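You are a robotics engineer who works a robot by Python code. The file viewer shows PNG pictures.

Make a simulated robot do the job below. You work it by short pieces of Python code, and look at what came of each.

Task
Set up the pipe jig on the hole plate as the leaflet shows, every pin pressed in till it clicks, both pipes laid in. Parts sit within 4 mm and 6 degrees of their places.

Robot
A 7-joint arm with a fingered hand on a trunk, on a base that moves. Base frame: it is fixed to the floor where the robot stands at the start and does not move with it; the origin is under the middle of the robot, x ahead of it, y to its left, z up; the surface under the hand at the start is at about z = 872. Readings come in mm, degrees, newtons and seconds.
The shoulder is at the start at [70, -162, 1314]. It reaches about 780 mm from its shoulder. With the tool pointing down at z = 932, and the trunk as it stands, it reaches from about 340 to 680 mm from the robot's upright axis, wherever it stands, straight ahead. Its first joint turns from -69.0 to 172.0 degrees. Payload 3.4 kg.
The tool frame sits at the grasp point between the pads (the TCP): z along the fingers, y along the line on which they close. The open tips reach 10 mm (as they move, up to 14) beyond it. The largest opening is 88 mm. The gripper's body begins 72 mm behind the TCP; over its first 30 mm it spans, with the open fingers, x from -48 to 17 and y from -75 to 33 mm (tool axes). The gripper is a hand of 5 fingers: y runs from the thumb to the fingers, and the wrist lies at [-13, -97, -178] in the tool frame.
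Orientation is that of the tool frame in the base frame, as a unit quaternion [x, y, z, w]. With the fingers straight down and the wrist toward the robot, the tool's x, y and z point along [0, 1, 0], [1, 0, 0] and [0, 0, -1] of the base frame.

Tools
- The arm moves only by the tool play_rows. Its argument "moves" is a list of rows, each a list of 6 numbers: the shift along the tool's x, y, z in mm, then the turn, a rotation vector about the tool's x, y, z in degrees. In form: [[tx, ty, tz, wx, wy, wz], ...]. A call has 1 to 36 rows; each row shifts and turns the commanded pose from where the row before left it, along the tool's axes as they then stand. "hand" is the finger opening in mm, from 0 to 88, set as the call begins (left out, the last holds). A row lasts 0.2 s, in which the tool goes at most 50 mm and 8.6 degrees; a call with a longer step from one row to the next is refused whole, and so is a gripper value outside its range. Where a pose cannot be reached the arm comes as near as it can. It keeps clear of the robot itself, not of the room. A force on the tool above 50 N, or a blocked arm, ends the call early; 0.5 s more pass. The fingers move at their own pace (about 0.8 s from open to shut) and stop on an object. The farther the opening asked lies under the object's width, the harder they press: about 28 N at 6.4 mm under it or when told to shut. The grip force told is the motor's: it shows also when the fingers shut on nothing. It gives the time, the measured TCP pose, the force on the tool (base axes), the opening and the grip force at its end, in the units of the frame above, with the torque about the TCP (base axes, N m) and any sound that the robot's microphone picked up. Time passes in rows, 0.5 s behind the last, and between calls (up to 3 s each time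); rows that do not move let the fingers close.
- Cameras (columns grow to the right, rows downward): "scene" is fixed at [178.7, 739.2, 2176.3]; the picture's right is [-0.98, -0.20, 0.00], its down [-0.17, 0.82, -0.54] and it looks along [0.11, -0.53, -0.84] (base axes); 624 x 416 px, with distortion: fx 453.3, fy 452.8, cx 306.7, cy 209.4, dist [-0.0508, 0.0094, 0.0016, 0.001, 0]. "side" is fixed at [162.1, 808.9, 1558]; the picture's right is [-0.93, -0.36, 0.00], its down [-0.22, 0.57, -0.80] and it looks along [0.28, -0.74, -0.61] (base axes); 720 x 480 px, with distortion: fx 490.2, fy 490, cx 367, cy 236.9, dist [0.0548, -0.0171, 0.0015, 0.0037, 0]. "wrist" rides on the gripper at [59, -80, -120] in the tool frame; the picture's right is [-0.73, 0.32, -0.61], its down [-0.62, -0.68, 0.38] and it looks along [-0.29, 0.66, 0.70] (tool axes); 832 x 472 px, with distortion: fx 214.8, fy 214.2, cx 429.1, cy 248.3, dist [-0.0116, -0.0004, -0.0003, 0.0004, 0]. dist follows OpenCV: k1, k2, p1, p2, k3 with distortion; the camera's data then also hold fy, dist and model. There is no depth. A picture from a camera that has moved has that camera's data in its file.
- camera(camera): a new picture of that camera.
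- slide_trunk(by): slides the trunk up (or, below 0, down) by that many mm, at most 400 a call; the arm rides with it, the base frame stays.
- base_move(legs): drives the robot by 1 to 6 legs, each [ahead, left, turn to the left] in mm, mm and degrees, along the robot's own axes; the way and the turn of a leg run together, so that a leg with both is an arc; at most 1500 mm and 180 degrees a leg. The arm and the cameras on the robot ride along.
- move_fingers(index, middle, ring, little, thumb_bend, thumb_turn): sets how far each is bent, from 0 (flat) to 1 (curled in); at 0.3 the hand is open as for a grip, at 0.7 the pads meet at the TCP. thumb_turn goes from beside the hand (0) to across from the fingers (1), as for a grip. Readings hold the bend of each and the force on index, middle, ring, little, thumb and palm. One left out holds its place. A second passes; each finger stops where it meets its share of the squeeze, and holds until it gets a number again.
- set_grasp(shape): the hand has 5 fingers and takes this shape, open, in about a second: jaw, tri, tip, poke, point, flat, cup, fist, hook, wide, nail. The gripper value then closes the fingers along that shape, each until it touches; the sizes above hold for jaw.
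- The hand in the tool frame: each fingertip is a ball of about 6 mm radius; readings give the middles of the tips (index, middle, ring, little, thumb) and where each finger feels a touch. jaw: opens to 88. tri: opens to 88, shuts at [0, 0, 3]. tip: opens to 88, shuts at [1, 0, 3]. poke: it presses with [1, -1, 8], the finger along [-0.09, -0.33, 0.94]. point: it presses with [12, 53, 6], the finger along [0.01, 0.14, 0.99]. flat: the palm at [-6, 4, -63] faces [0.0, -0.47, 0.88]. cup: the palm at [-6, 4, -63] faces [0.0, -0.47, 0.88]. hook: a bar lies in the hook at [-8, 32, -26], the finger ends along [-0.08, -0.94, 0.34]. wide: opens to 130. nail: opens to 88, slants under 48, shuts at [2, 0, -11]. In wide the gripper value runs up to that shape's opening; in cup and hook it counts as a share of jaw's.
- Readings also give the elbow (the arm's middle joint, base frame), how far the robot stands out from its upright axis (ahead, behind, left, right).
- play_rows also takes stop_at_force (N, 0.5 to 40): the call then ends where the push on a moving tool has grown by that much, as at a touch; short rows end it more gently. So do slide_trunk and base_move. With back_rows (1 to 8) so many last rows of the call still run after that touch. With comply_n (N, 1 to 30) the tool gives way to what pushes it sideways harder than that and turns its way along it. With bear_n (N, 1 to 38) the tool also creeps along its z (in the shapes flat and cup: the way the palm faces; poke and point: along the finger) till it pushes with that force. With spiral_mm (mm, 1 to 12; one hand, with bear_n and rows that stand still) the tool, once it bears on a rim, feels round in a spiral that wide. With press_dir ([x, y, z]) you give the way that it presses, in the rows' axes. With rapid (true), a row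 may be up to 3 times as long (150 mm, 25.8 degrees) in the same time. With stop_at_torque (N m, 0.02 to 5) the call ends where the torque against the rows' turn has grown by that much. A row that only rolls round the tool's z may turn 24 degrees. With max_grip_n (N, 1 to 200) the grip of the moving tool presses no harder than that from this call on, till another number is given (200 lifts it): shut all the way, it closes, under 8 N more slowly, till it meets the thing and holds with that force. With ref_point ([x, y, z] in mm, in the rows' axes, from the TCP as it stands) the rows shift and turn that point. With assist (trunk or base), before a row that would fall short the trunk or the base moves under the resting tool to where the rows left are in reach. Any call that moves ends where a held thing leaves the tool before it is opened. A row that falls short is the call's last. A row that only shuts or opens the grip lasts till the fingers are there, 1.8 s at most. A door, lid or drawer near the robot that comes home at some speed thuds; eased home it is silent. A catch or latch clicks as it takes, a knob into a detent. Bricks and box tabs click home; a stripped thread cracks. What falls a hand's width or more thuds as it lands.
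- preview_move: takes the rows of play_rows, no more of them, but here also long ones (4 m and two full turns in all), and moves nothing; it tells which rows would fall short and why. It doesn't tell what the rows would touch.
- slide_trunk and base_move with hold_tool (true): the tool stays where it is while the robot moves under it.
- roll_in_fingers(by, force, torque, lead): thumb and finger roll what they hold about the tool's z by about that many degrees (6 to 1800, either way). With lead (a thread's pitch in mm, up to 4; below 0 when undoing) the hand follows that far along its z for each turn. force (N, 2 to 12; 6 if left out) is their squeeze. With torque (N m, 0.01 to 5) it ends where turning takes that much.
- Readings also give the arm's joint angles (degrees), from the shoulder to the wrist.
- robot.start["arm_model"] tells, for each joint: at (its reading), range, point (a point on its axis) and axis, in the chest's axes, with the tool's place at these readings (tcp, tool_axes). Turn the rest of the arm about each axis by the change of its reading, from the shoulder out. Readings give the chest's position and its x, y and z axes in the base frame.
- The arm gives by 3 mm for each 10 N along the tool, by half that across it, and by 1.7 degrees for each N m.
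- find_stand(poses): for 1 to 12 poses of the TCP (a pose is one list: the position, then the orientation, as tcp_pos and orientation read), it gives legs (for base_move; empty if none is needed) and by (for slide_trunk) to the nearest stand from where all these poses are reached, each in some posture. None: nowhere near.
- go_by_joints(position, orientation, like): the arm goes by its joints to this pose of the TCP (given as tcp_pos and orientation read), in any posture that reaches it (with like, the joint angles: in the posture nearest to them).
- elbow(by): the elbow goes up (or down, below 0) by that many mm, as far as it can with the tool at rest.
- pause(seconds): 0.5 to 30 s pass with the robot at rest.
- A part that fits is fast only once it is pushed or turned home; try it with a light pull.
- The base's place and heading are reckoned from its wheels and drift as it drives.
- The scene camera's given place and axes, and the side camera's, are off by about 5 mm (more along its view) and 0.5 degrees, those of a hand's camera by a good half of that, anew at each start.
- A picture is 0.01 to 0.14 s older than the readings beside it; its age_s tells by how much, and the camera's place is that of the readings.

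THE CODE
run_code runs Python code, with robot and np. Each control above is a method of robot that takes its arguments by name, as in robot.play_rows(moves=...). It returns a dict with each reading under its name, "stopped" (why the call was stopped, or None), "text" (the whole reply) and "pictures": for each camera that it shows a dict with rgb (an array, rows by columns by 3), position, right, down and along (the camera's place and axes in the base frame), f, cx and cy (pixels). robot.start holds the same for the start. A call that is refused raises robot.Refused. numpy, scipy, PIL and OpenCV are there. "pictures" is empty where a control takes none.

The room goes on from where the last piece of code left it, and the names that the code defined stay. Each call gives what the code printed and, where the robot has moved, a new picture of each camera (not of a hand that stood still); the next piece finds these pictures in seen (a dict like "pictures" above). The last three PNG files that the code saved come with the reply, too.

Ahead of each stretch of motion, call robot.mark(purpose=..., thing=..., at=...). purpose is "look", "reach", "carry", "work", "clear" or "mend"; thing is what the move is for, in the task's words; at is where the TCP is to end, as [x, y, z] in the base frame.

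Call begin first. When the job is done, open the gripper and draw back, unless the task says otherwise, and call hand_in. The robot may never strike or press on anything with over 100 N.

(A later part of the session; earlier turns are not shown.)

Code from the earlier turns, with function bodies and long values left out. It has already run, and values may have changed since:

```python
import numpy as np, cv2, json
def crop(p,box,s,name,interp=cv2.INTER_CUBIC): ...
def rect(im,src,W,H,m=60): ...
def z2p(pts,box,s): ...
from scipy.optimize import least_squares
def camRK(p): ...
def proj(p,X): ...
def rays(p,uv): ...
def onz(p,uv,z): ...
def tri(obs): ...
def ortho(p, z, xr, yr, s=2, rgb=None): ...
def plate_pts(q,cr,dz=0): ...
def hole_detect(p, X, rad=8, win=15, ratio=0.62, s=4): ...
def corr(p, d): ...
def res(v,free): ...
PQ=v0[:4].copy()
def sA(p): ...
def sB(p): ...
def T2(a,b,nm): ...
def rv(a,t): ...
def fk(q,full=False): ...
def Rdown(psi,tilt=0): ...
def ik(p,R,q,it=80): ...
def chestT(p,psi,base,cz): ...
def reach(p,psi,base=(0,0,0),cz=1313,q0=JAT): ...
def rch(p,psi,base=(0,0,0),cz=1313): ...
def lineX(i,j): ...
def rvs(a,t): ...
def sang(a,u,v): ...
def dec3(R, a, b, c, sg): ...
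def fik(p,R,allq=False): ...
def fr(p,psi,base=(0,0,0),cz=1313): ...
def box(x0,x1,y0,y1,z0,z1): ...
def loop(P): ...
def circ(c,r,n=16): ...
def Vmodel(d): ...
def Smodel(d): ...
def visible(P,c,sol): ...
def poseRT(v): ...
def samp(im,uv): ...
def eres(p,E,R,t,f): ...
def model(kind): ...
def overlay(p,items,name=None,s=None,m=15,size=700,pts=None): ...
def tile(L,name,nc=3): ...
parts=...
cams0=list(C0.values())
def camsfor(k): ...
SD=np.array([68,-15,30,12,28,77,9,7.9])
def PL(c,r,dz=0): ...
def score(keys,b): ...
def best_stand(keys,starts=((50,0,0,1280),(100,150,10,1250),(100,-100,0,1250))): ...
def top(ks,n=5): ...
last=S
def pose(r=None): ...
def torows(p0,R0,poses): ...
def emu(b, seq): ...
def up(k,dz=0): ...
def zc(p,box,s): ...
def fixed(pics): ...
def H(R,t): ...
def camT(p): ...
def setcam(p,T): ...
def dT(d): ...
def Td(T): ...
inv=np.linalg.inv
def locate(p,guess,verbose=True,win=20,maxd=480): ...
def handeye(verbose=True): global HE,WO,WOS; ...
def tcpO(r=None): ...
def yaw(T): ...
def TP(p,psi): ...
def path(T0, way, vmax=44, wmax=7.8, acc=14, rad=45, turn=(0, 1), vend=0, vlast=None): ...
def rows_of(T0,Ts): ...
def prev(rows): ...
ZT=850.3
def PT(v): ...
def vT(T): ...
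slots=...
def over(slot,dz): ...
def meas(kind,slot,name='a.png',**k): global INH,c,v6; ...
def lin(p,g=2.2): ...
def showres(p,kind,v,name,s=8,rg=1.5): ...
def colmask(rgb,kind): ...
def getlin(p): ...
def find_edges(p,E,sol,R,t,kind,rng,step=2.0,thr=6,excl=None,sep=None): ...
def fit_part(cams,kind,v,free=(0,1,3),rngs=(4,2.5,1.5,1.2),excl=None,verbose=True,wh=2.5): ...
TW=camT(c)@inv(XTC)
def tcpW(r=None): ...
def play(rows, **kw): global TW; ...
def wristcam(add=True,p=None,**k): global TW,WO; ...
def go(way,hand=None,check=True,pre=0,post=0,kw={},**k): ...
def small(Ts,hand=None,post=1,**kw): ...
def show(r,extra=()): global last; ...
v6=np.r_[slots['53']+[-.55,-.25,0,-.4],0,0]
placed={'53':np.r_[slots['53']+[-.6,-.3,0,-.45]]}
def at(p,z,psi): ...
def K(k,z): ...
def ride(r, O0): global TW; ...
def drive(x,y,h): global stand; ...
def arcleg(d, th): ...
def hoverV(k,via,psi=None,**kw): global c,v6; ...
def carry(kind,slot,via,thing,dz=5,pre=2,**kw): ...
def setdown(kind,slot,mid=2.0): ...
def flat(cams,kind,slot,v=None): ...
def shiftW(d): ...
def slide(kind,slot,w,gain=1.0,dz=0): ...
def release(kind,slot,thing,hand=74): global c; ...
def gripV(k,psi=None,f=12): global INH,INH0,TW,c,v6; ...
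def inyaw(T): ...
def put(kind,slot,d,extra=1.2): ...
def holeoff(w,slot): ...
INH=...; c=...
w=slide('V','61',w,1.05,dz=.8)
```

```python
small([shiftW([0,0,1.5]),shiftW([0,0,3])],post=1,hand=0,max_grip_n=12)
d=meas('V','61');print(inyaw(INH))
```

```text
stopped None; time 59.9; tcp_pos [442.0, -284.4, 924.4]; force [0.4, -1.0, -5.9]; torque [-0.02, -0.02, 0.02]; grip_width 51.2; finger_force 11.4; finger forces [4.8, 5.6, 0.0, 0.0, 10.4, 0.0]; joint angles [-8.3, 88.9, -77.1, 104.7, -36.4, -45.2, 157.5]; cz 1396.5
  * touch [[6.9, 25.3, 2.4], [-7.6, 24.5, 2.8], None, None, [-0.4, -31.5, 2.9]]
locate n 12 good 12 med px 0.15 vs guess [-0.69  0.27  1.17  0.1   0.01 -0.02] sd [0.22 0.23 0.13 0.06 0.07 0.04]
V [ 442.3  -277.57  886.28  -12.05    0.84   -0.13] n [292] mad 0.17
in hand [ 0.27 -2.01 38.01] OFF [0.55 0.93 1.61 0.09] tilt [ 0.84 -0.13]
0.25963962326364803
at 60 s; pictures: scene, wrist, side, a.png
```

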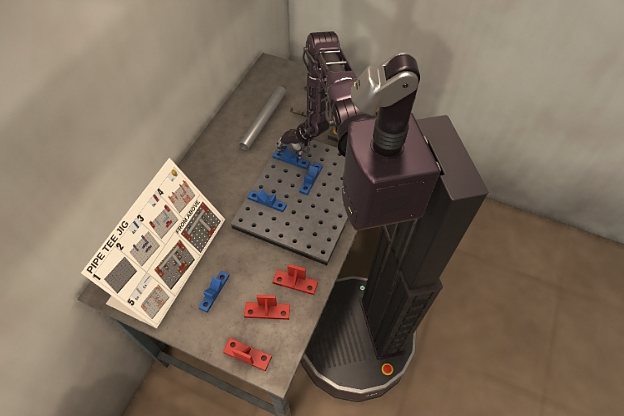

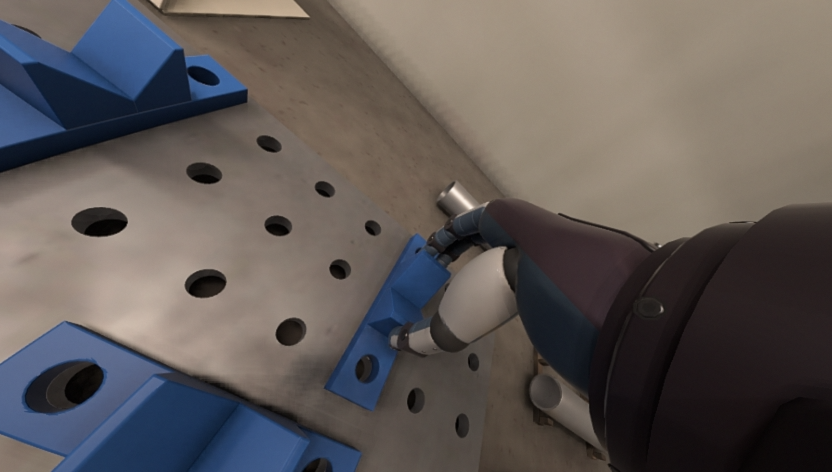

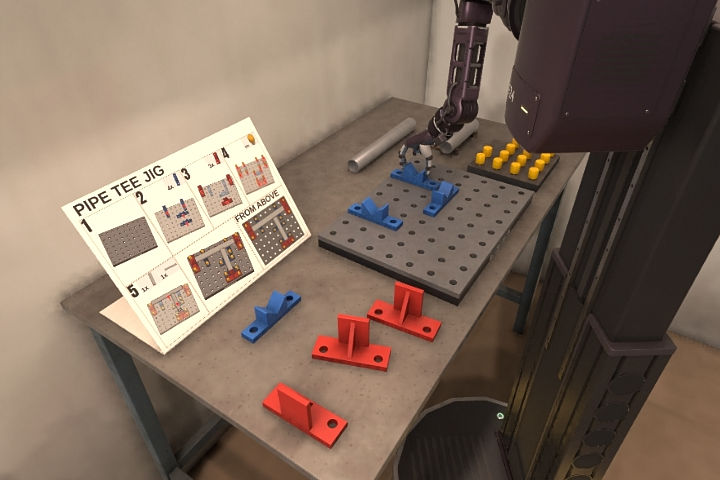

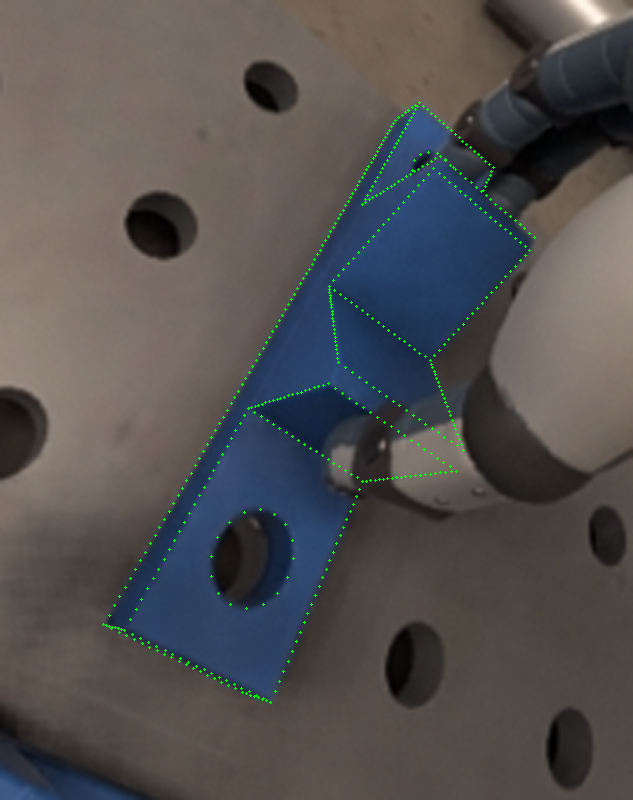

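```python
w=put('V','61',d,extra=.8)
```

```text
stopped None; time 61.0; tcp_pos [441.8, -286.6, 924.2]; force [-0.5, 0.2, -6.4]; torque [-0.01, 0.03, 0.0]; grip_width 51.6; finger_force 12.0; finger forces [5.0, 5.6, 0.0, 0.0, 10.6, 0.0]; joint angles [-8.4, 88.8, -77.1, 104.3, -36.7, -45.1, 157.9]; cz 1396.5
  * touch [[7.0, 24.2, 2.4], [-7.4, 25.6, 2.5], None, None, [0.1, -30.9, 2.7]]
locate n 12 good 12 med px 0.15 vs guess [ 1.3  -0.22 -0.9   0.05 -0.06 -0.08] sd [0.22 0.24 0.13 0.07 0.07 0.04]
V [ 441.6  -279.13  885.24  -12.07    0.46   -0.05] n [293] mad 0.17
in hand [ 0.01 -2.03 38.11] OFF [-0.15 -0.63  0.57  0.07] tilt [ 0.46 -0.05]
inyaw 0.22163376031428064
61 flat OFF [-0.08 -0.91  0.    0.09] holes [array([-0.1 , -0.99]), array([-0.07, -0.83])]
at 61 s; pictures: scene, wrist, side, a.png
```

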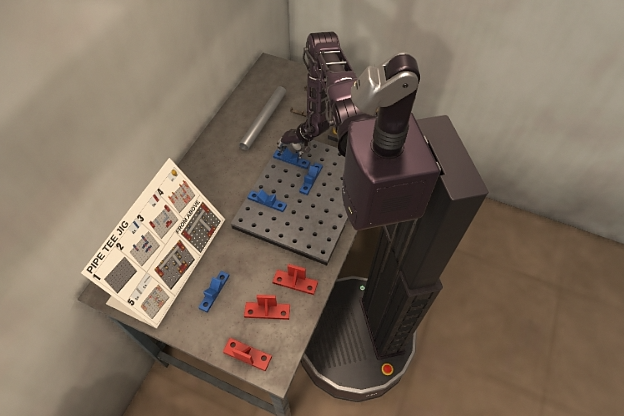

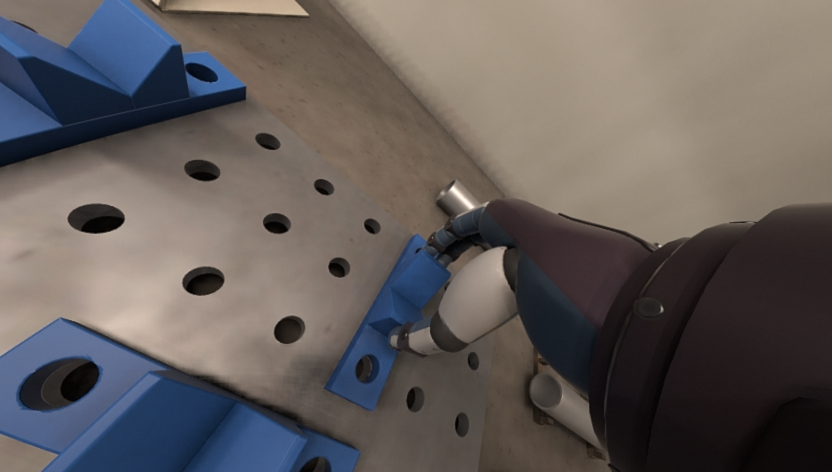

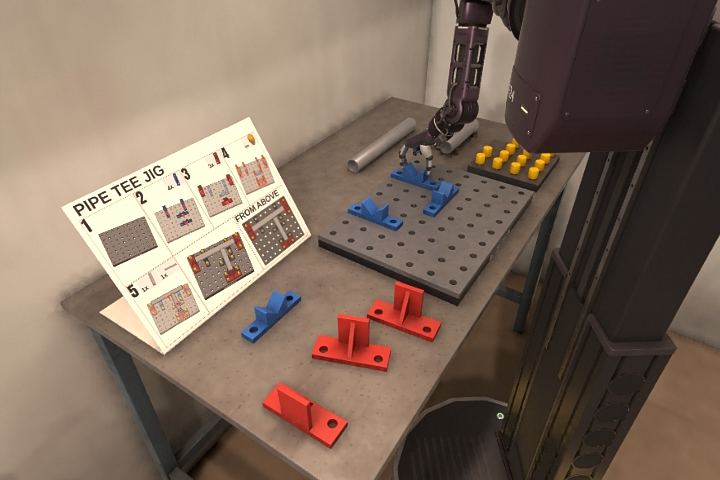

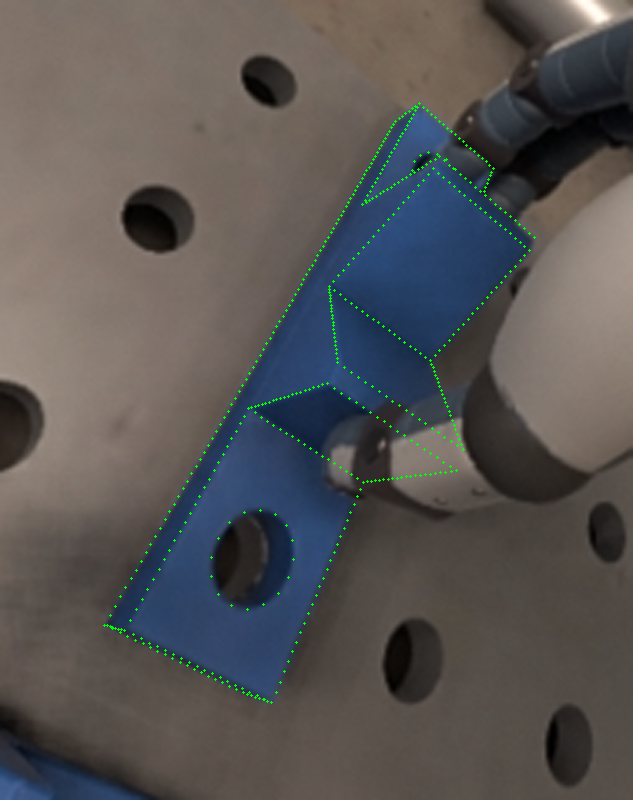

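```python
small([shiftW([0,.4,-.9])],post=0)
release('V','61','V-block')
if holeoff(placed['61'],'61')<1.3:
    v=parts['V1']
    hoverV('V1',[TW[:3,3]+[0,0,62],[v[0]-12,v[1]-10,984]],turn=(.1,.85),rad=45)
```

```text
stopped None; time 61.4; tcp_pos [441.7, -286.6, 923.7]; force [0.2, -1.2, -2.4]; torque [0.05, 0.02, 0.01]; grip_width 52.0; finger_force 11.4; finger forces [5.3, 6.0, 0.1, 0.1, 10.7, 0.1]; joint angles [-8.4, 88.7, -77.1, 104.2, -36.7, -45.1, 157.8]; cz 1396.6
  * touch [[6.4, 25.9, 2.7], [-7.5, 24.7, 3.0], None, None, [0.3, -30.7, 3.4]]
stopped None; time 62.7; tcp_pos [441.4, -285.6, 924.4]; force [0.9, 0.0, 0.1]; torque [-0.01, -0.02, 0.0]; grip_width 75.4; finger_force 0.0; finger forces [0.0, 0.1, 0.1, 0.0, 0.1, 0.0]; joint angles [-8.4, 88.8, -77.1, 104.4, -36.7, -45.0, 157.9]; cz 1395.8
  * mean force [0.19, -0.24, -1.03]
locate n 12 good 12 med px 0.13 vs guess [ 0.58 -0.2  -1.09  0.01  0.02  0.  ] sd [0.23 0.24 0.13 0.07 0.07 0.04]
61 flat OFF [-0.16 -1.21  0.   -0.9 ] holes [array([ 0.02, -0.44]), array([-0.33, -1.98])]
at 63 s; pictures: scene, wrist, side
```

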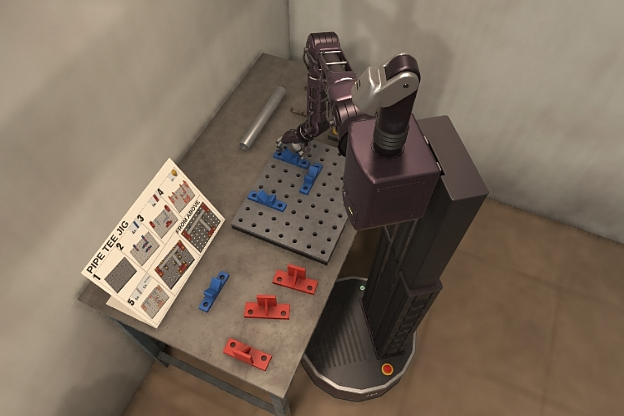

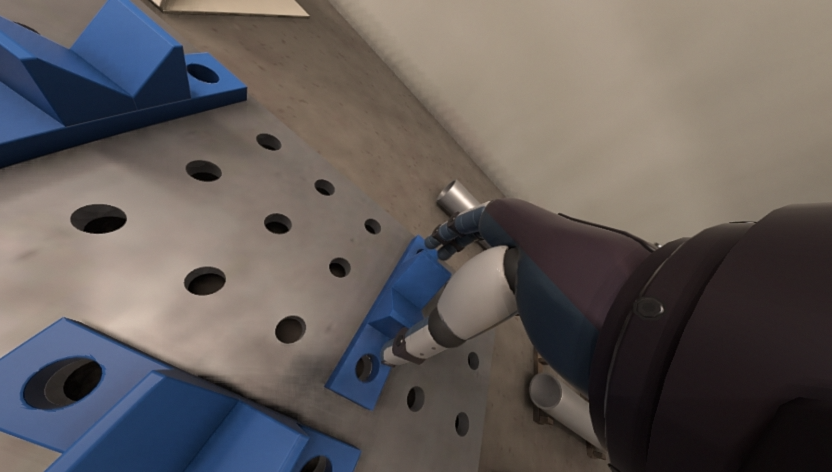

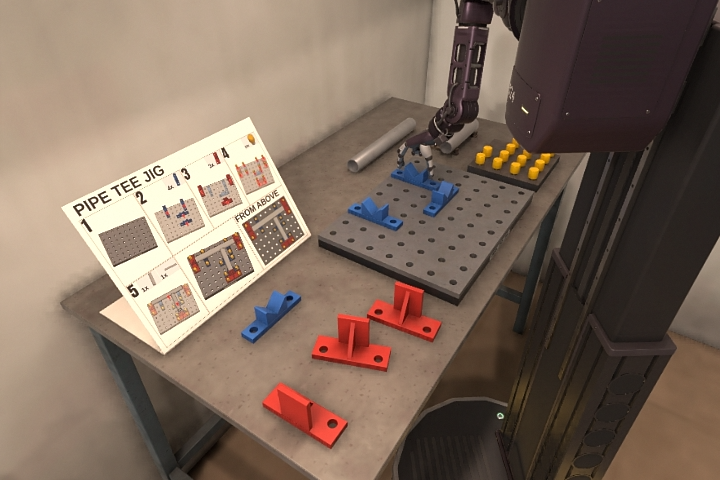

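```python
flat(fixed(seen),'V','61',placed['61'])
v=parts['V1']
hoverV('V1',[TW[:3,3]+[0,0,62],[v[0]-12,v[1]-10,984]],turn=(.1,.85),rad=45)
```

```text
61 flat OFF [-0.13 -0.73  0.   -0.96] holes [array([0.05, 0.09]), array([-0.31, -1.55])]
stopped None; time 67.7; tcp_pos [573.5, 249.0, 921.2]; force [0.0, -0.2, 0.9]; torque [0.01, 0.01, -0.01]; grip_width 75.4; finger_force 0.1; finger forces [0.0, 0.0, 0.0, 0.0, 0.0, 0.0]; joint angles [50.7, 28.4, -86.5, 73.0, 63.4, -29.3, -5.6]; cz 1396.9
rows 20 W [570.43 257.23 921.99] yaw 76.91
locate: only 0 holes
V [571.49 257.61 853.05  76.82] n [348] mad 0.18
vs first [ 1.05  0.38  2.23 -0.09]
at 68 s; pictures: scene, wrist, side, a.png
```

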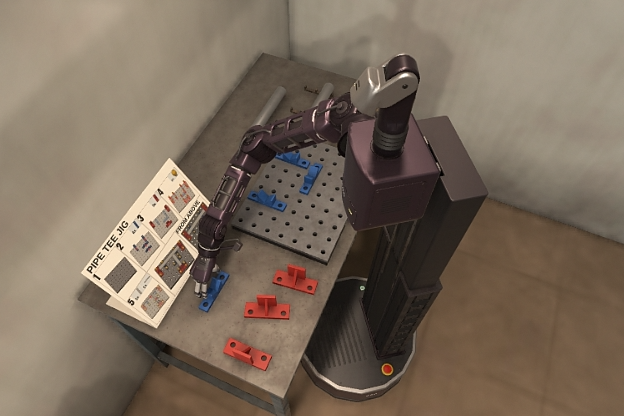

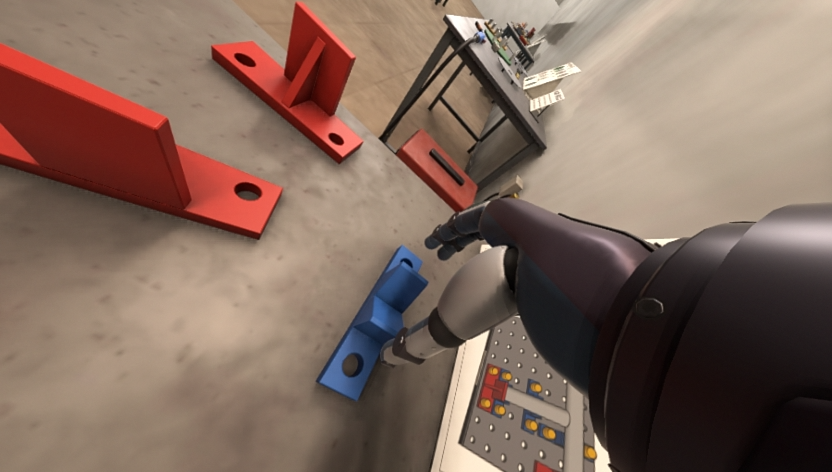

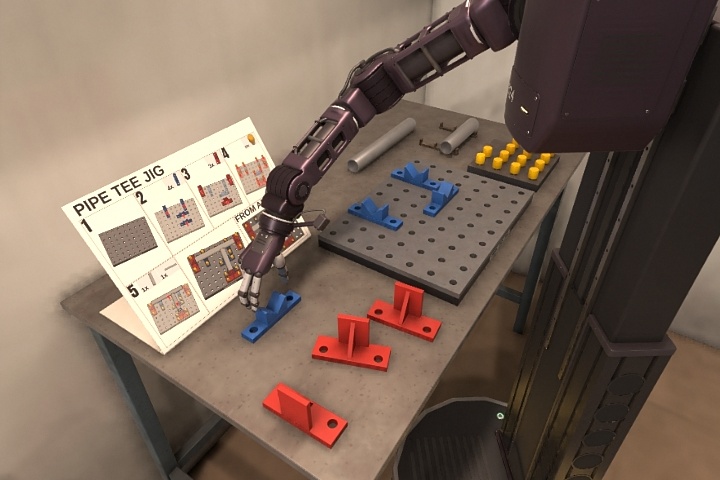

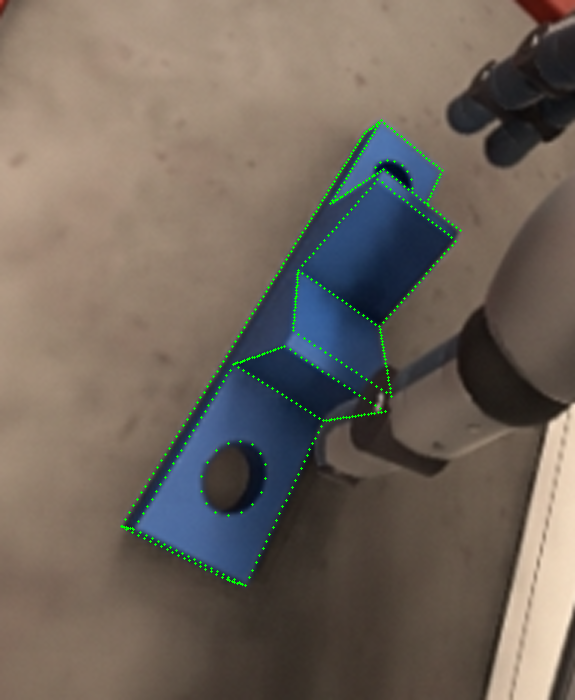

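```python
gripV('V1')
Tg=over('55',4)
d=carry('V','55',[TW[:3,3]+[0,0,100],Tg[:3,3]+[8,12,58]],'V-block',dz=4,pre=3,turn=(.25,.85),rad=40,vmax=42,acc=10)
print(inyaw(INH))
```

```text
stopped None; time 68.8; tcp_pos [573.2, 250.8, 889.1]; force [-0.7, -0.5, 0.5]; torque [0.0, 0.0, 0.04]; grip_width 75.4; finger_force 0.0; finger forces [0.1, 0.0, 0.1, 0.0, 0.0, 0.0]; joint angles [48.4, 24.6, -87.3, 63.9, 69.9, -24.9, -14.4]; cz 1396.9
rows 4 W [570.03 256.81 886.8 ] yaw 76.91
V [570.27 256.76 850.43  76.83] n [310] mad 0.18
stopped None; time 70.7; tcp_pos [573.6, 251.0, 889.0]; force [1.3, 2.0, -0.4]; torque [0.0, -0.01, 0.03]; grip_width 50.4; finger_force 11.6; finger forces [5.8, 6.0, 0.1, 0.1, 10.3, 0.0]; joint angles [48.4, 24.6, -87.3, 63.9, 69.8, -24.9, -14.4]; cz 1397.8
  * mean force [0.18, 0.77, -0.01]
  * touch [[7.2, 26.9, 2.7], [-6.3, 26.8, 2.6], None, None, [0.3, -28.7, 3.4]]
INH0 [-0.25  0.   36.37] -0.08156627575429898 [[6.9, 30.4, 3.1], [-7.4, 29.8, 2.4], [-20.5, -6.2, -49.6], [-30.1, -6.2, -55.4], [0.1, -33.2, 3.1]]
stopped None; time 76.7; tcp_pos [257.6, -190.9, 927.2]; force [-0.4, -0.7, -5.9]; torque [0.01, -0.01, 0.01]; grip_width 50.4; finger_force 12.4; finger forces [5.6, 5.4, 0.0, 0.0, 10.9, 0.0]; joint angles [-6.5, 86.7, -97.7, 108.1, -109.4, -35.2, 135.4]; cz 1398.7
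  * touch [[8.1, 26.2, 3.1], [-7.7, 25.7, 3.6], None, None, [0.2, -30.0, 3.0]]
rows 25 W [ 256.49 -187.51  925.04] yaw 77.94
locate n 16 good 16 med px 0.06 vs guess [ 1.49 -0.07 -0.51 -0.24  0.19  0.08] sd [0.19 0.13 0.06 0.03 0.04 0.02]
V [ 257.59 -189.37  888.62   77.51    0.52   -0.02] n [291] mad 0.17
in hand [ 0.19 -1.41 37.82] OFF [ 0.86 -1.82  3.95 -0.35] tilt [ 0.52 -0.02]
-0.15093325553334264
at 77 s; pictures: scene, wrist, side, a.png
```

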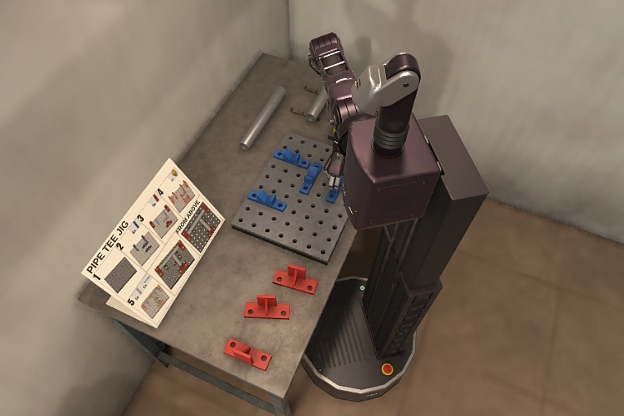

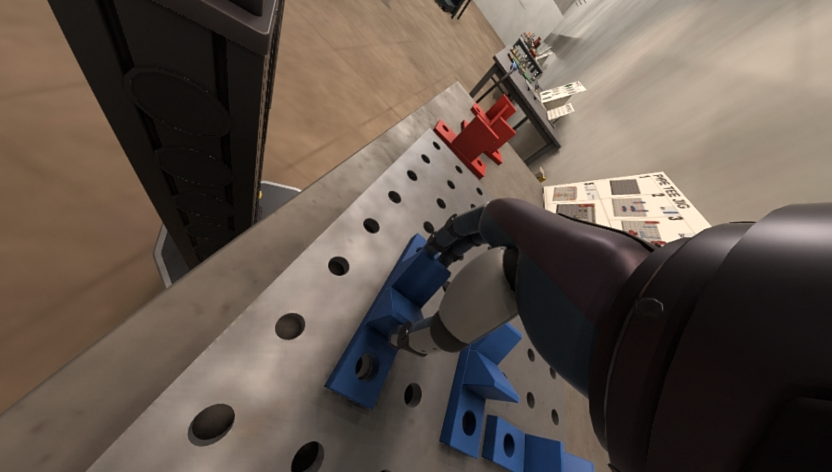

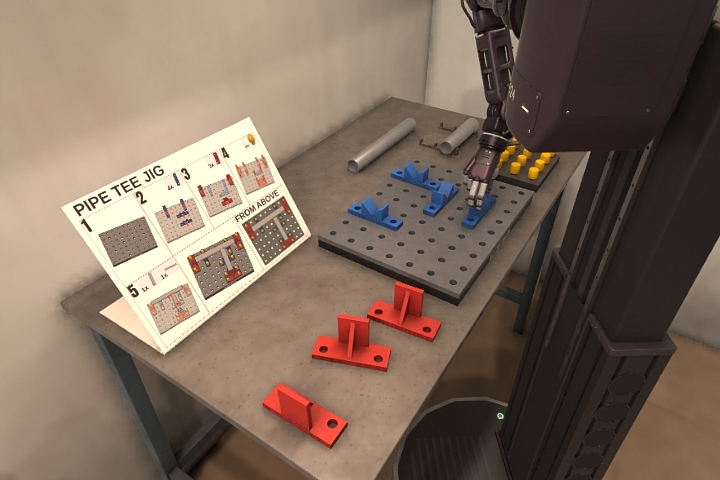

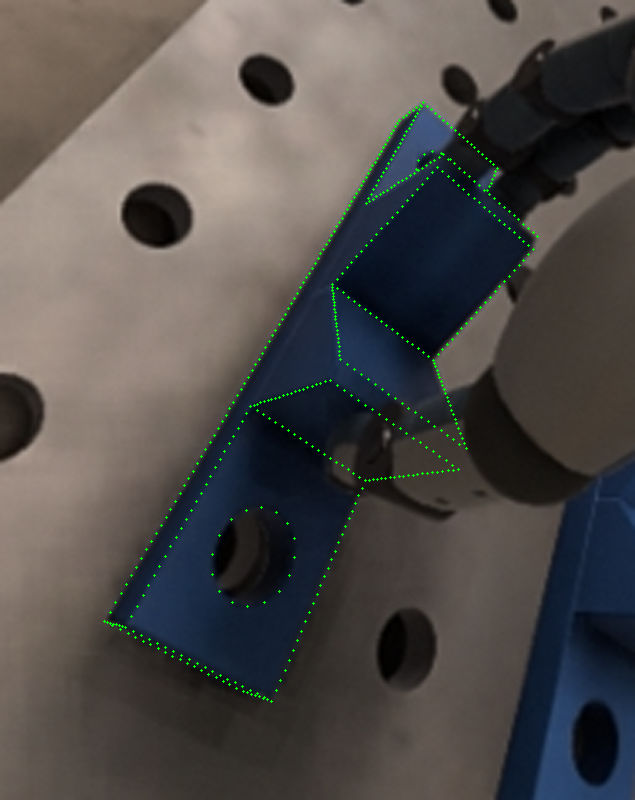

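```python
w=put('V','55',d,extra=0.0)
```

```text
stopped None; time 77.7; tcp_pos [256.4, -189.0, 924.6]; force [0.0, 0.9, -5.6]; torque [-0.06, -0.01, 0.02]; grip_width 50.3; finger_force 12.4; finger forces [5.7, 5.4, 0.0, 0.1, 11.1, 0.0]; joint angles [-6.4, 85.9, -97.6, 107.6, -109.5, -34.8, 135.1]; cz 1398.8
  * mean force [-0.14, 0.21, -4.75]
  * touch [[8.1, 26.3, 3.2], [-7.9, 26.1, 3.1], None, None, [-0.1, -29.9, 2.4]]
locate n 16 good 16 med px 0.05 vs guess [ 0.16 -0.38 -0.16  0.15 -0.   -0.07] sd [0.18 0.13 0.06 0.03 0.04 0.02]
V [ 256.99 -186.97  884.6    77.63   -0.15    0.34] n [287] mad 0.14
in hand [-0.3  -1.35 38.35] OFF [ 0.26  0.58 -0.07 -0.23] tilt [-0.15  0.34]
inyaw -0.5157049406470594
55 flat OFF [ 0.22  0.71  0.   -0.08] holes [array([0.16, 0.72]), array([0.29, 0.69])]
at 78 s; pictures: scene, wrist, side, a.png
```

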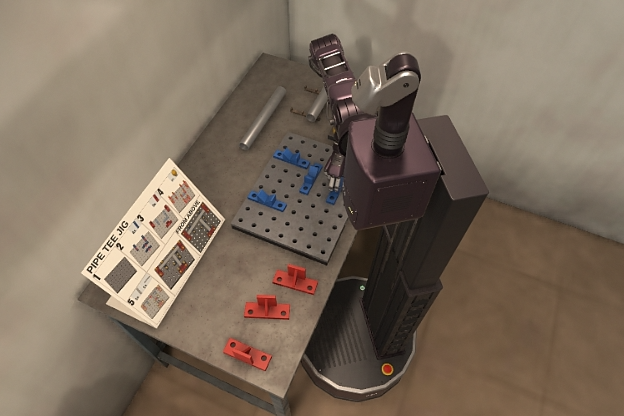

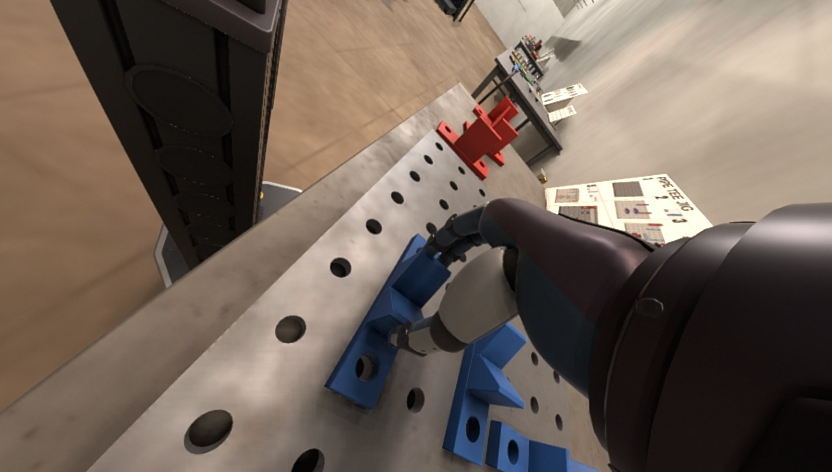

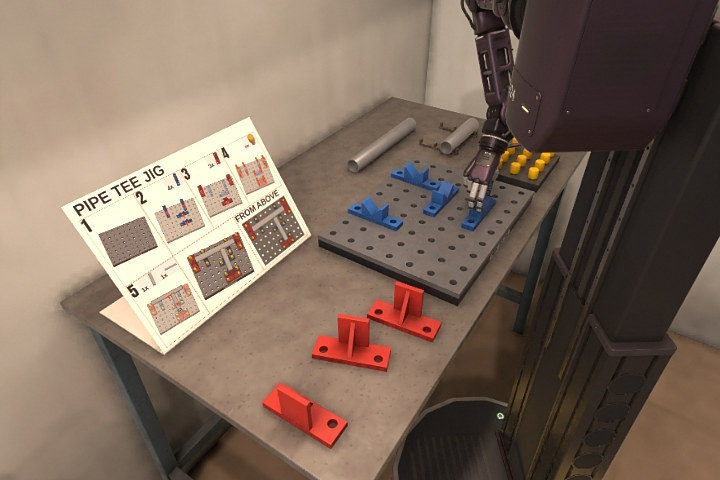

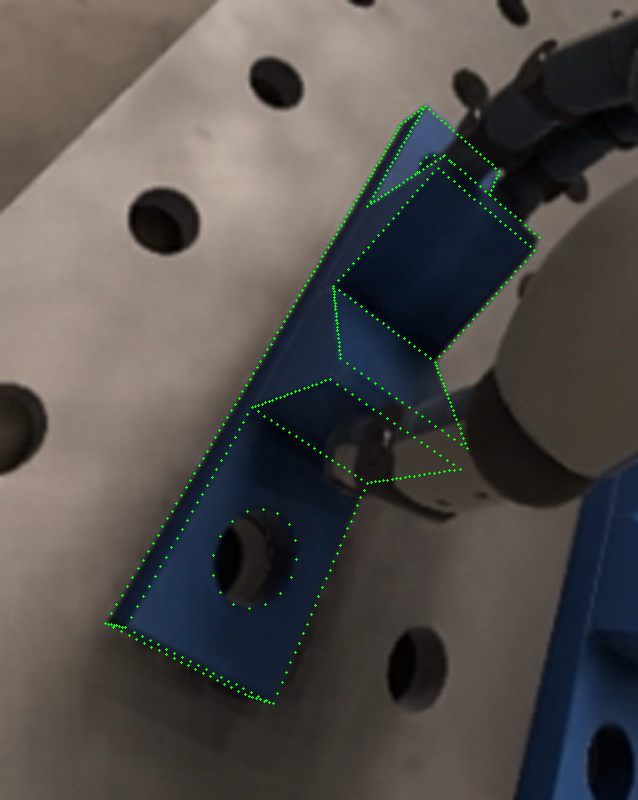

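```python
release('V','55','V-block')
def gposeS(v,typ,dz=0):
    # tool pose on the stop's upright; B: thumb on the flat face, A: fingers on it
    T=PT(np.r_[v[:3],v[3]]);p=(T@[0,24.7,70.5+dz,1])[:3]
    return TP(p,v[3]+(-90 if typ=='B' else 90))@H(np.eye(3),[.3,.7,0])
def hoverS(k,typ,via,**kw):
    global c,v6,TW
    v=np.r_[parts[k][:2],ZT,parts[k][3]]
    robot.mark(purpose='reach',thing='end stop',at=gposeS(v,typ)[:3,3].round().tolist())
    go(via+[gposeS(v,typ,26)],hand=44,**kw)
    c=wristcam()
    v6=fit_part([c],'S',v,free=(0,1,2,3),rngs=(5,3,2,1.5,1.2));print('vs first',v6-v)
    overlay(c,[(model('S'),v6)],'a.png',size=800,m=30)
if holeoff(placed['55'],'55')<2:
    p=gposeS(np.r_[parts['S1'][:2],ZT,parts['S1'][3]],'B')[:3,3]
    T0=TW.copy()
    rows=rows_of(TW,path(TW,[TW[:3,3]+[0,0,50],[p[0],p[1]-5,972],gposeS(np.r_[parts['S1'][:2],ZT,parts['S1'][3]],'B',26)],turn=(.15,.85),rad=35));print(len(rows),prev(rows))
```

```text
stopped None; time 79.0; tcp_pos [256.3, -189.5, 924.7]; force [-0.4, 1.1, 0.4]; torque [0.01, 0.01, -0.02]; grip_width 75.6; finger_force 0.0; finger forces [0.0, 0.0, 0.1, 0.0, 0.0, 0.0]; joint angles [-6.5, 85.9, -97.6, 107.5, -109.7, -34.9, 135.3]; cz 1399.3
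  * mean force [-0.34, 0.21, -1.1]
locate n 16 good 16 med px 0.06 vs guess [-0.13  0.28 -0.35 -0.01 -0.01 -0.02] sd [0.18 0.13 0.06 0.03 0.04 0.02]
55 flat OFF [ 0.24  0.6   0.   -0.1 ] holes [array([0.16, 0.62]), array([0.33, 0.59])]
13 None
at 79 s; pictures: scene, wrist, side
```

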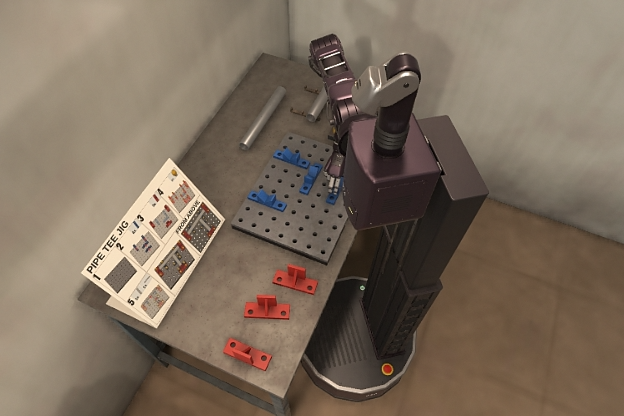

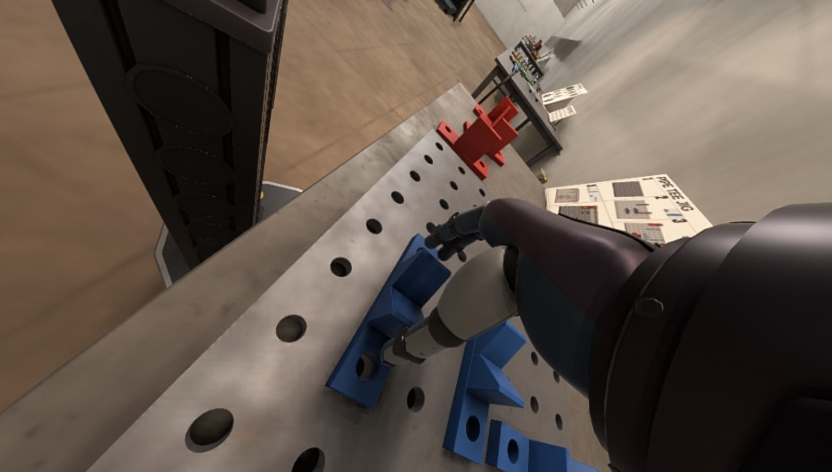

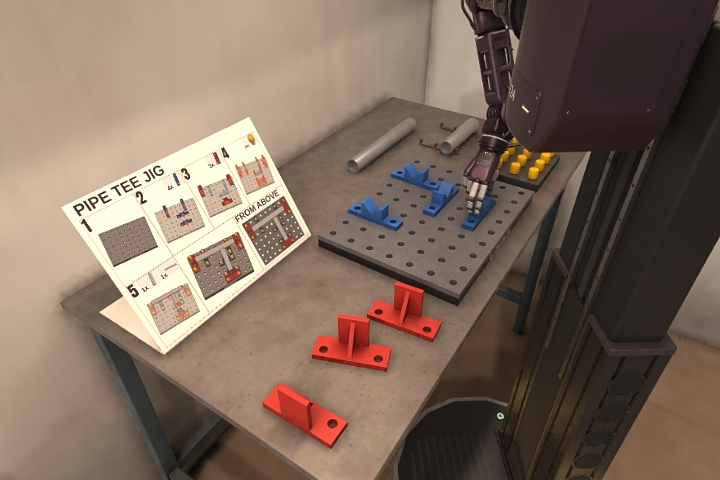

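```python
def hoverS(k,typ,via,**kw):
    global c,v6,TW
    v=np.r_[parts[k][:2],ZT,parts[k][3]]
    robot.mark(purpose='reach',thing='end stop',at=gposeS(v,typ)[:3,3].round().tolist())
    go(via+[gposeS(v,typ,26)],**kw)
    c=wristcam()
    v6=fit_part([c],'S',v,free=(0,1,2,3),rngs=(5,3,2,1.5,1.2));print('vs first',v6-v)
    overlay(c,[(model('S'),v6)],'a.png',size=800,m=30)
hoverS('S1','B',[TW[:3,3]+[0,0,50],[p[0],p[1]-5,972]],turn=(.15,.85),rad=35)
```

```text
stopped None; time 82.0; tcp_pos [328.9, 156.3, 948.1]; force [-0.1, -0.9, -0.7]; torque [-0.02, 0.02, 0.02]; grip_width 75.5; finger_force 0.0; finger forces [0.1, 0.1, 0.0, 0.1, 0.1, 0.0]; joint angles [31.7, 46.7, -95.0, 126.6, 6.9, -47.6, 37.7]; cz 1398.2
rows 13 W [326.98 159.57 946.8 ] yaw 84.48
locate: only 1 holes
S [331.57 181.93 851.61 174.92] n [227] mad 0.22
vs first [ 1.99 -1.51  1.31  0.44]
at 82 s; pictures: scene, wrist, side, a.png
```

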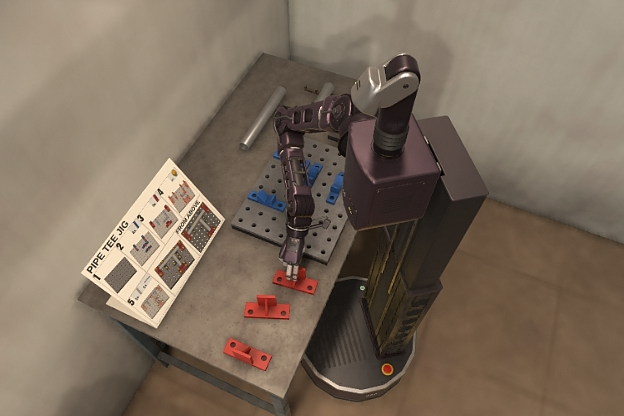

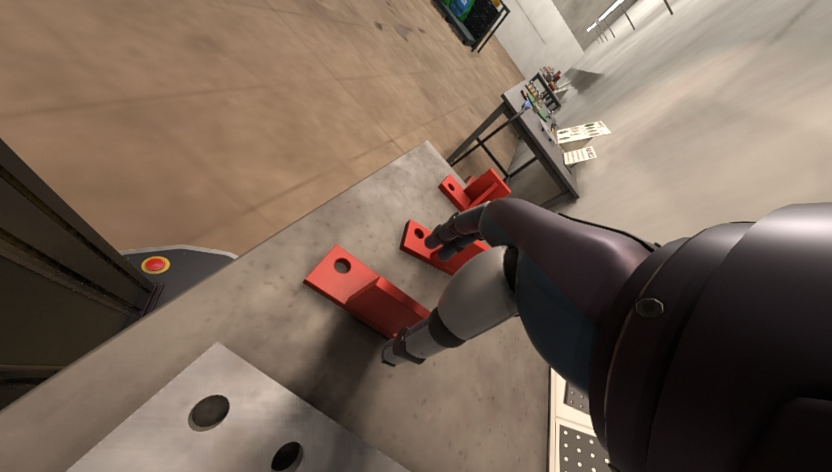

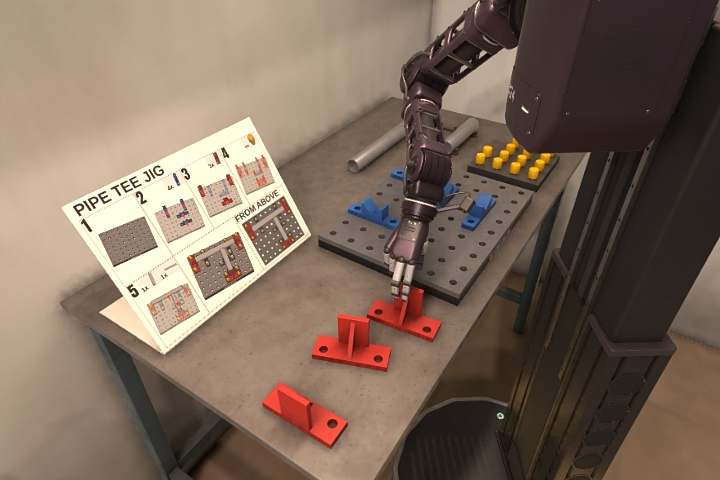

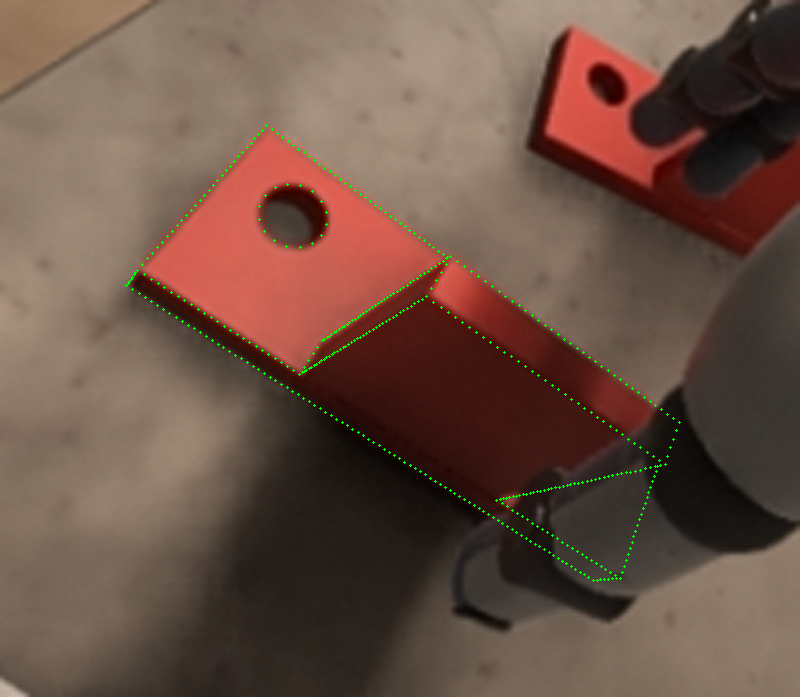

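```python
items=[(c,0),(cams0[0],1),(cams0[1],1),(cams0[0],2),(cams0[1],2),(cams0[0],3),(cams0[1],3)]
vs=[v6.copy()]+[np.r_[parts[k][:2],ZT,parts[k][3]] for k in('S1','S2','S3')]
for it in range(4):
    FF=[find_edges(p,*model('S'),*poseRT(vs[k]),'S',1.6) for p,k in items]
    def un(x): return [x[8:12]]+[np.r_[x[12+3*i:14+3*i],ZT,x[14+3*i]] for i in range(3)]
    def r_(x):
        E=Smodel(x[:8])[0];return np.concatenate([eres(p,E,*poseRT(un(x)[k]),f) for (p,k),f in zip(items,FF)]+[(x[:8]-SD)*.1])
    s=least_squares(r_,np.r_[SD,vs[0],np.concatenate([v[[0,1,3]] for v in vs[1:]])],loss='cauchy',f_scale=.3);SD=s.x[:8];vs=un(s.x)
print(SD,vs)
showres(c,'S',vs[0],'a.png',8)
```

```text
[ 67.42 -14.66  29.46  12.53  27.79  78.51   8.45   8.23] [array([331.77, 182.15, 849.63, 174.76]), array([329.5 , 184.01, 850.3 , 174.54]), array([390.79, 293.31, 850.3 , 188.87]), array([414.82, 418.11, 850.3 , -11.12])]
at 82 s; pictures: a.png
```

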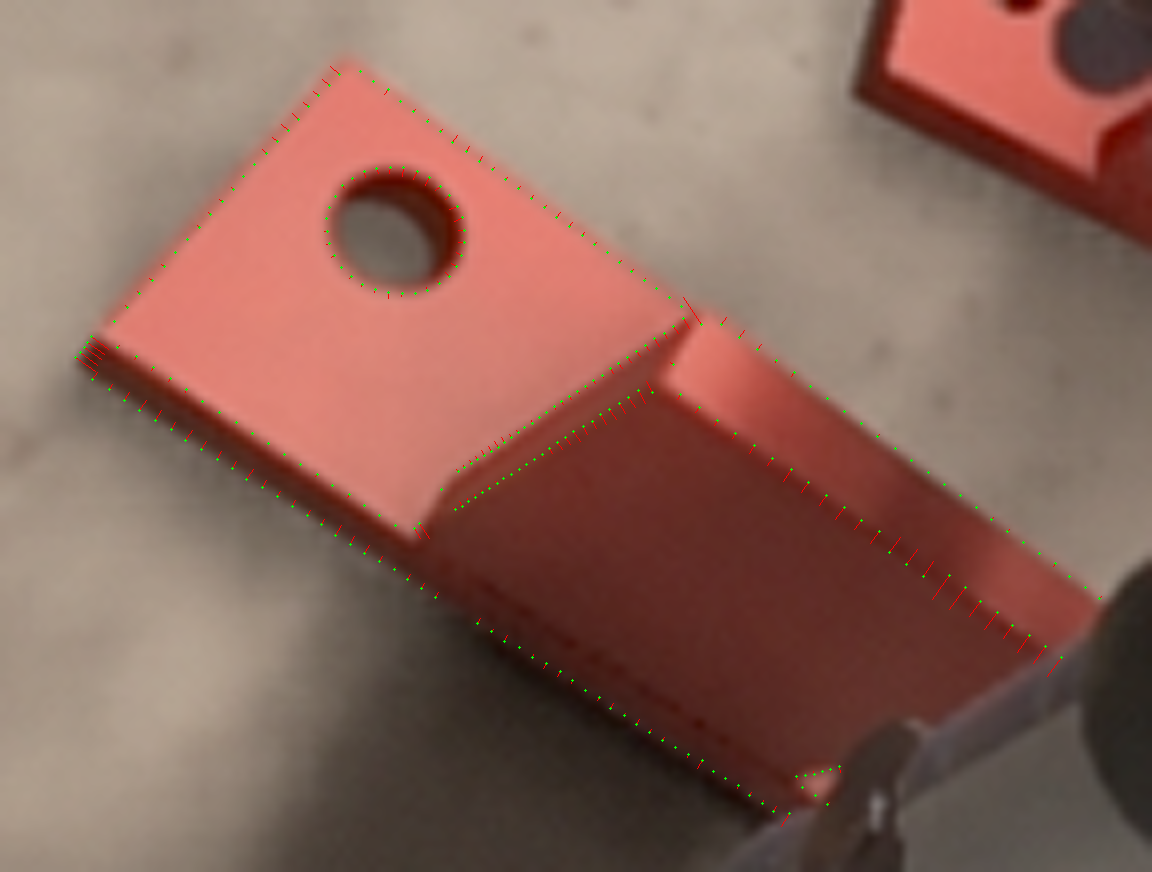

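```python
SD=np.array([67.6,-14.7,29.6,12.3,27.8,78.3,8.5,8.2])
for i,k in enumerate(('S1','S2','S3')): parts[k]=vs[i+1]
v6=fit_part([c],'S',vs[0],free=(0,1,2,3),rngs=(1.5,1.2))
def gripS(k,typ,f=22):
    global TW,INH,c,v6,INH0
    v=np.r_[parts[k][:2],ZT,parts[k][3]]
    TW=PT(v)@inv(PT(np.r_[v6[:3],v[3]]))@TW
    Tg=gposeS(v,typ,.5)
    go([Tg[:3,3]+[0,0,15],Tg],acc=7,rad=8,turn=(0,.5),hand=38)
    c=wristcam(verbose=False);w=fit_part([c],'S',v,free=(0,1,2,3),rngs=(3,2,1.5,1.2));INH0=inv(TW)@PT(w)
    print('INH0',INH0[:3,3])
    play([[0]*6]*6,hand=0,max_grip_n=f)
    INH=INH0.copy();print(last['fingertips'])
def track(kind,cams=None,tilts=(0,),name='a.png'):
    # part in the hand, also when it hangs askew: try several tilts about the pinch
    global INH,v6
    best=None
    for a in tilts:
        piv=np.array([0,25,68.]);D=H(np.eye(3),piv)@H(rv([1,0,0],np.radians(a)),np.zeros(3))@H(np.eye(3),-piv)
        w=fit_part(cams,kind,vT(TW@INH@D),free=range(6),rngs=(4,2.5,1.5,1.2),verbose=False)
        E,sol=model(kind);sc=0
        for p in cams:
            f=find_edges(p,E,sol,*poseRT(w),kind,1.2)
            if len(f[0]): sc+=(np.abs(eres(p,E,*poseRT(w),f))<.5).sum()
        if best is None or sc>best[0]: best=(sc,w,a)
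    v6=best[1];INH=inv(TW)@PT(v6);print('track',best,'in hand',INH[:3,3])
    if name: tile([overlay(p,[(model(kind),v6)],size=600,m=(25 if p['f']<300 else 10)) for p in cams],name)
gripS('S1','B')
robot.mark(purpose='carry',thing='end stop',at=gposeS(slots['01'],'B')[:3,3].round().tolist())
go([shiftW([0,0,22])],acc=5,post=1)
c=wristcam(verbose=False);track('S',[c],tilts=(0,4,8,12))
print(last['fingertips'])
```

```text
S [331.79 182.09 850.18 174.66] n [262] mad 0.19
stopped None; time 83.7; tcp_pos [330.8, 155.6, 922.0]; force [-0.3, -0.5, 0.2]; torque [-0.01, -0.01, -0.02]; grip_width 37.8; finger_force 0.1; finger forces [0.0, 0.0, 0.0, 0.0, 0.1, 0.0]; joint angles [29.6, 45.8, -94.8, 121.0, 5.0, -43.0, 37.6]; cz 1398.2
rows 4 W [326.92 160.14 921.3 ] yaw 84.54
S [328.94 184.37 850.77 174.57] n [246] mad 0.19
INH0 [ 0.29 24.31 70.53]
stopped None; time 86.8; tcp_pos [331.3, 155.6, 922.1]; force [0.5, 2.4, 1.5]; torque [0.06, -0.01, -0.02]; grip_width 2.4; finger_force 22.1; finger forces [13.0, 12.0, 0.0, 0.1, 19.2, 0.0]; joint angles [29.7, 45.9, -94.9, 121.0, 5.1, -43.1, 37.3]; cz 1398.6
  * mean force [-0.18, 0.73, 0.56]
  * touch [[5.9, 3.8, 3.6], [-5.7, 3.2, 4.3], None, None, [1.5, -5.9, 1.9]]
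[[7.1, 5.7, 4.1], [-6.7, 5.9, 3.1], [-20.6, -5.4, -53.9], [-31.5, -5.4, -59.0], [1.2, -10.5, 2.1]]
stopped None; time 88.3; tcp_pos [332.4, 154.3, 944.2]; force [1.3, -0.3, -8.7]; torque [-0.02, 0.01, 0.0]; grip_width 2.7; finger_force 21.7; finger forces [10.1, 16.0, 0.1, 0.0, 18.5, 0.0]; joint angles [31.4, 47.0, -94.5, 125.7, 7.4, -46.8, 36.7]; cz 1398.5
  * touch [[3.8, 3.1, 4.0], [-4.8, 4.6, 5.4], None, None, [0.7, -6.0, 2.3]]
rows 6 W [326.92 160.14 943.3 ] yaw 84.54
track (np.int64(266), array([327.63, 172.93, 868.16, 176.73,   9.12,   0.52]), 12) in hand [ 0.5  12.8  75.14]
[[3.6, 6.5, 3.3], [-6.7, 5.9, 3.1], [-21.1, -4.1, -55.1], [-31.7, -5.0, -60.0], [-1.5, -10.5, 1.3]]
at 88 s; pictures: scene, wrist, side, a.png
```

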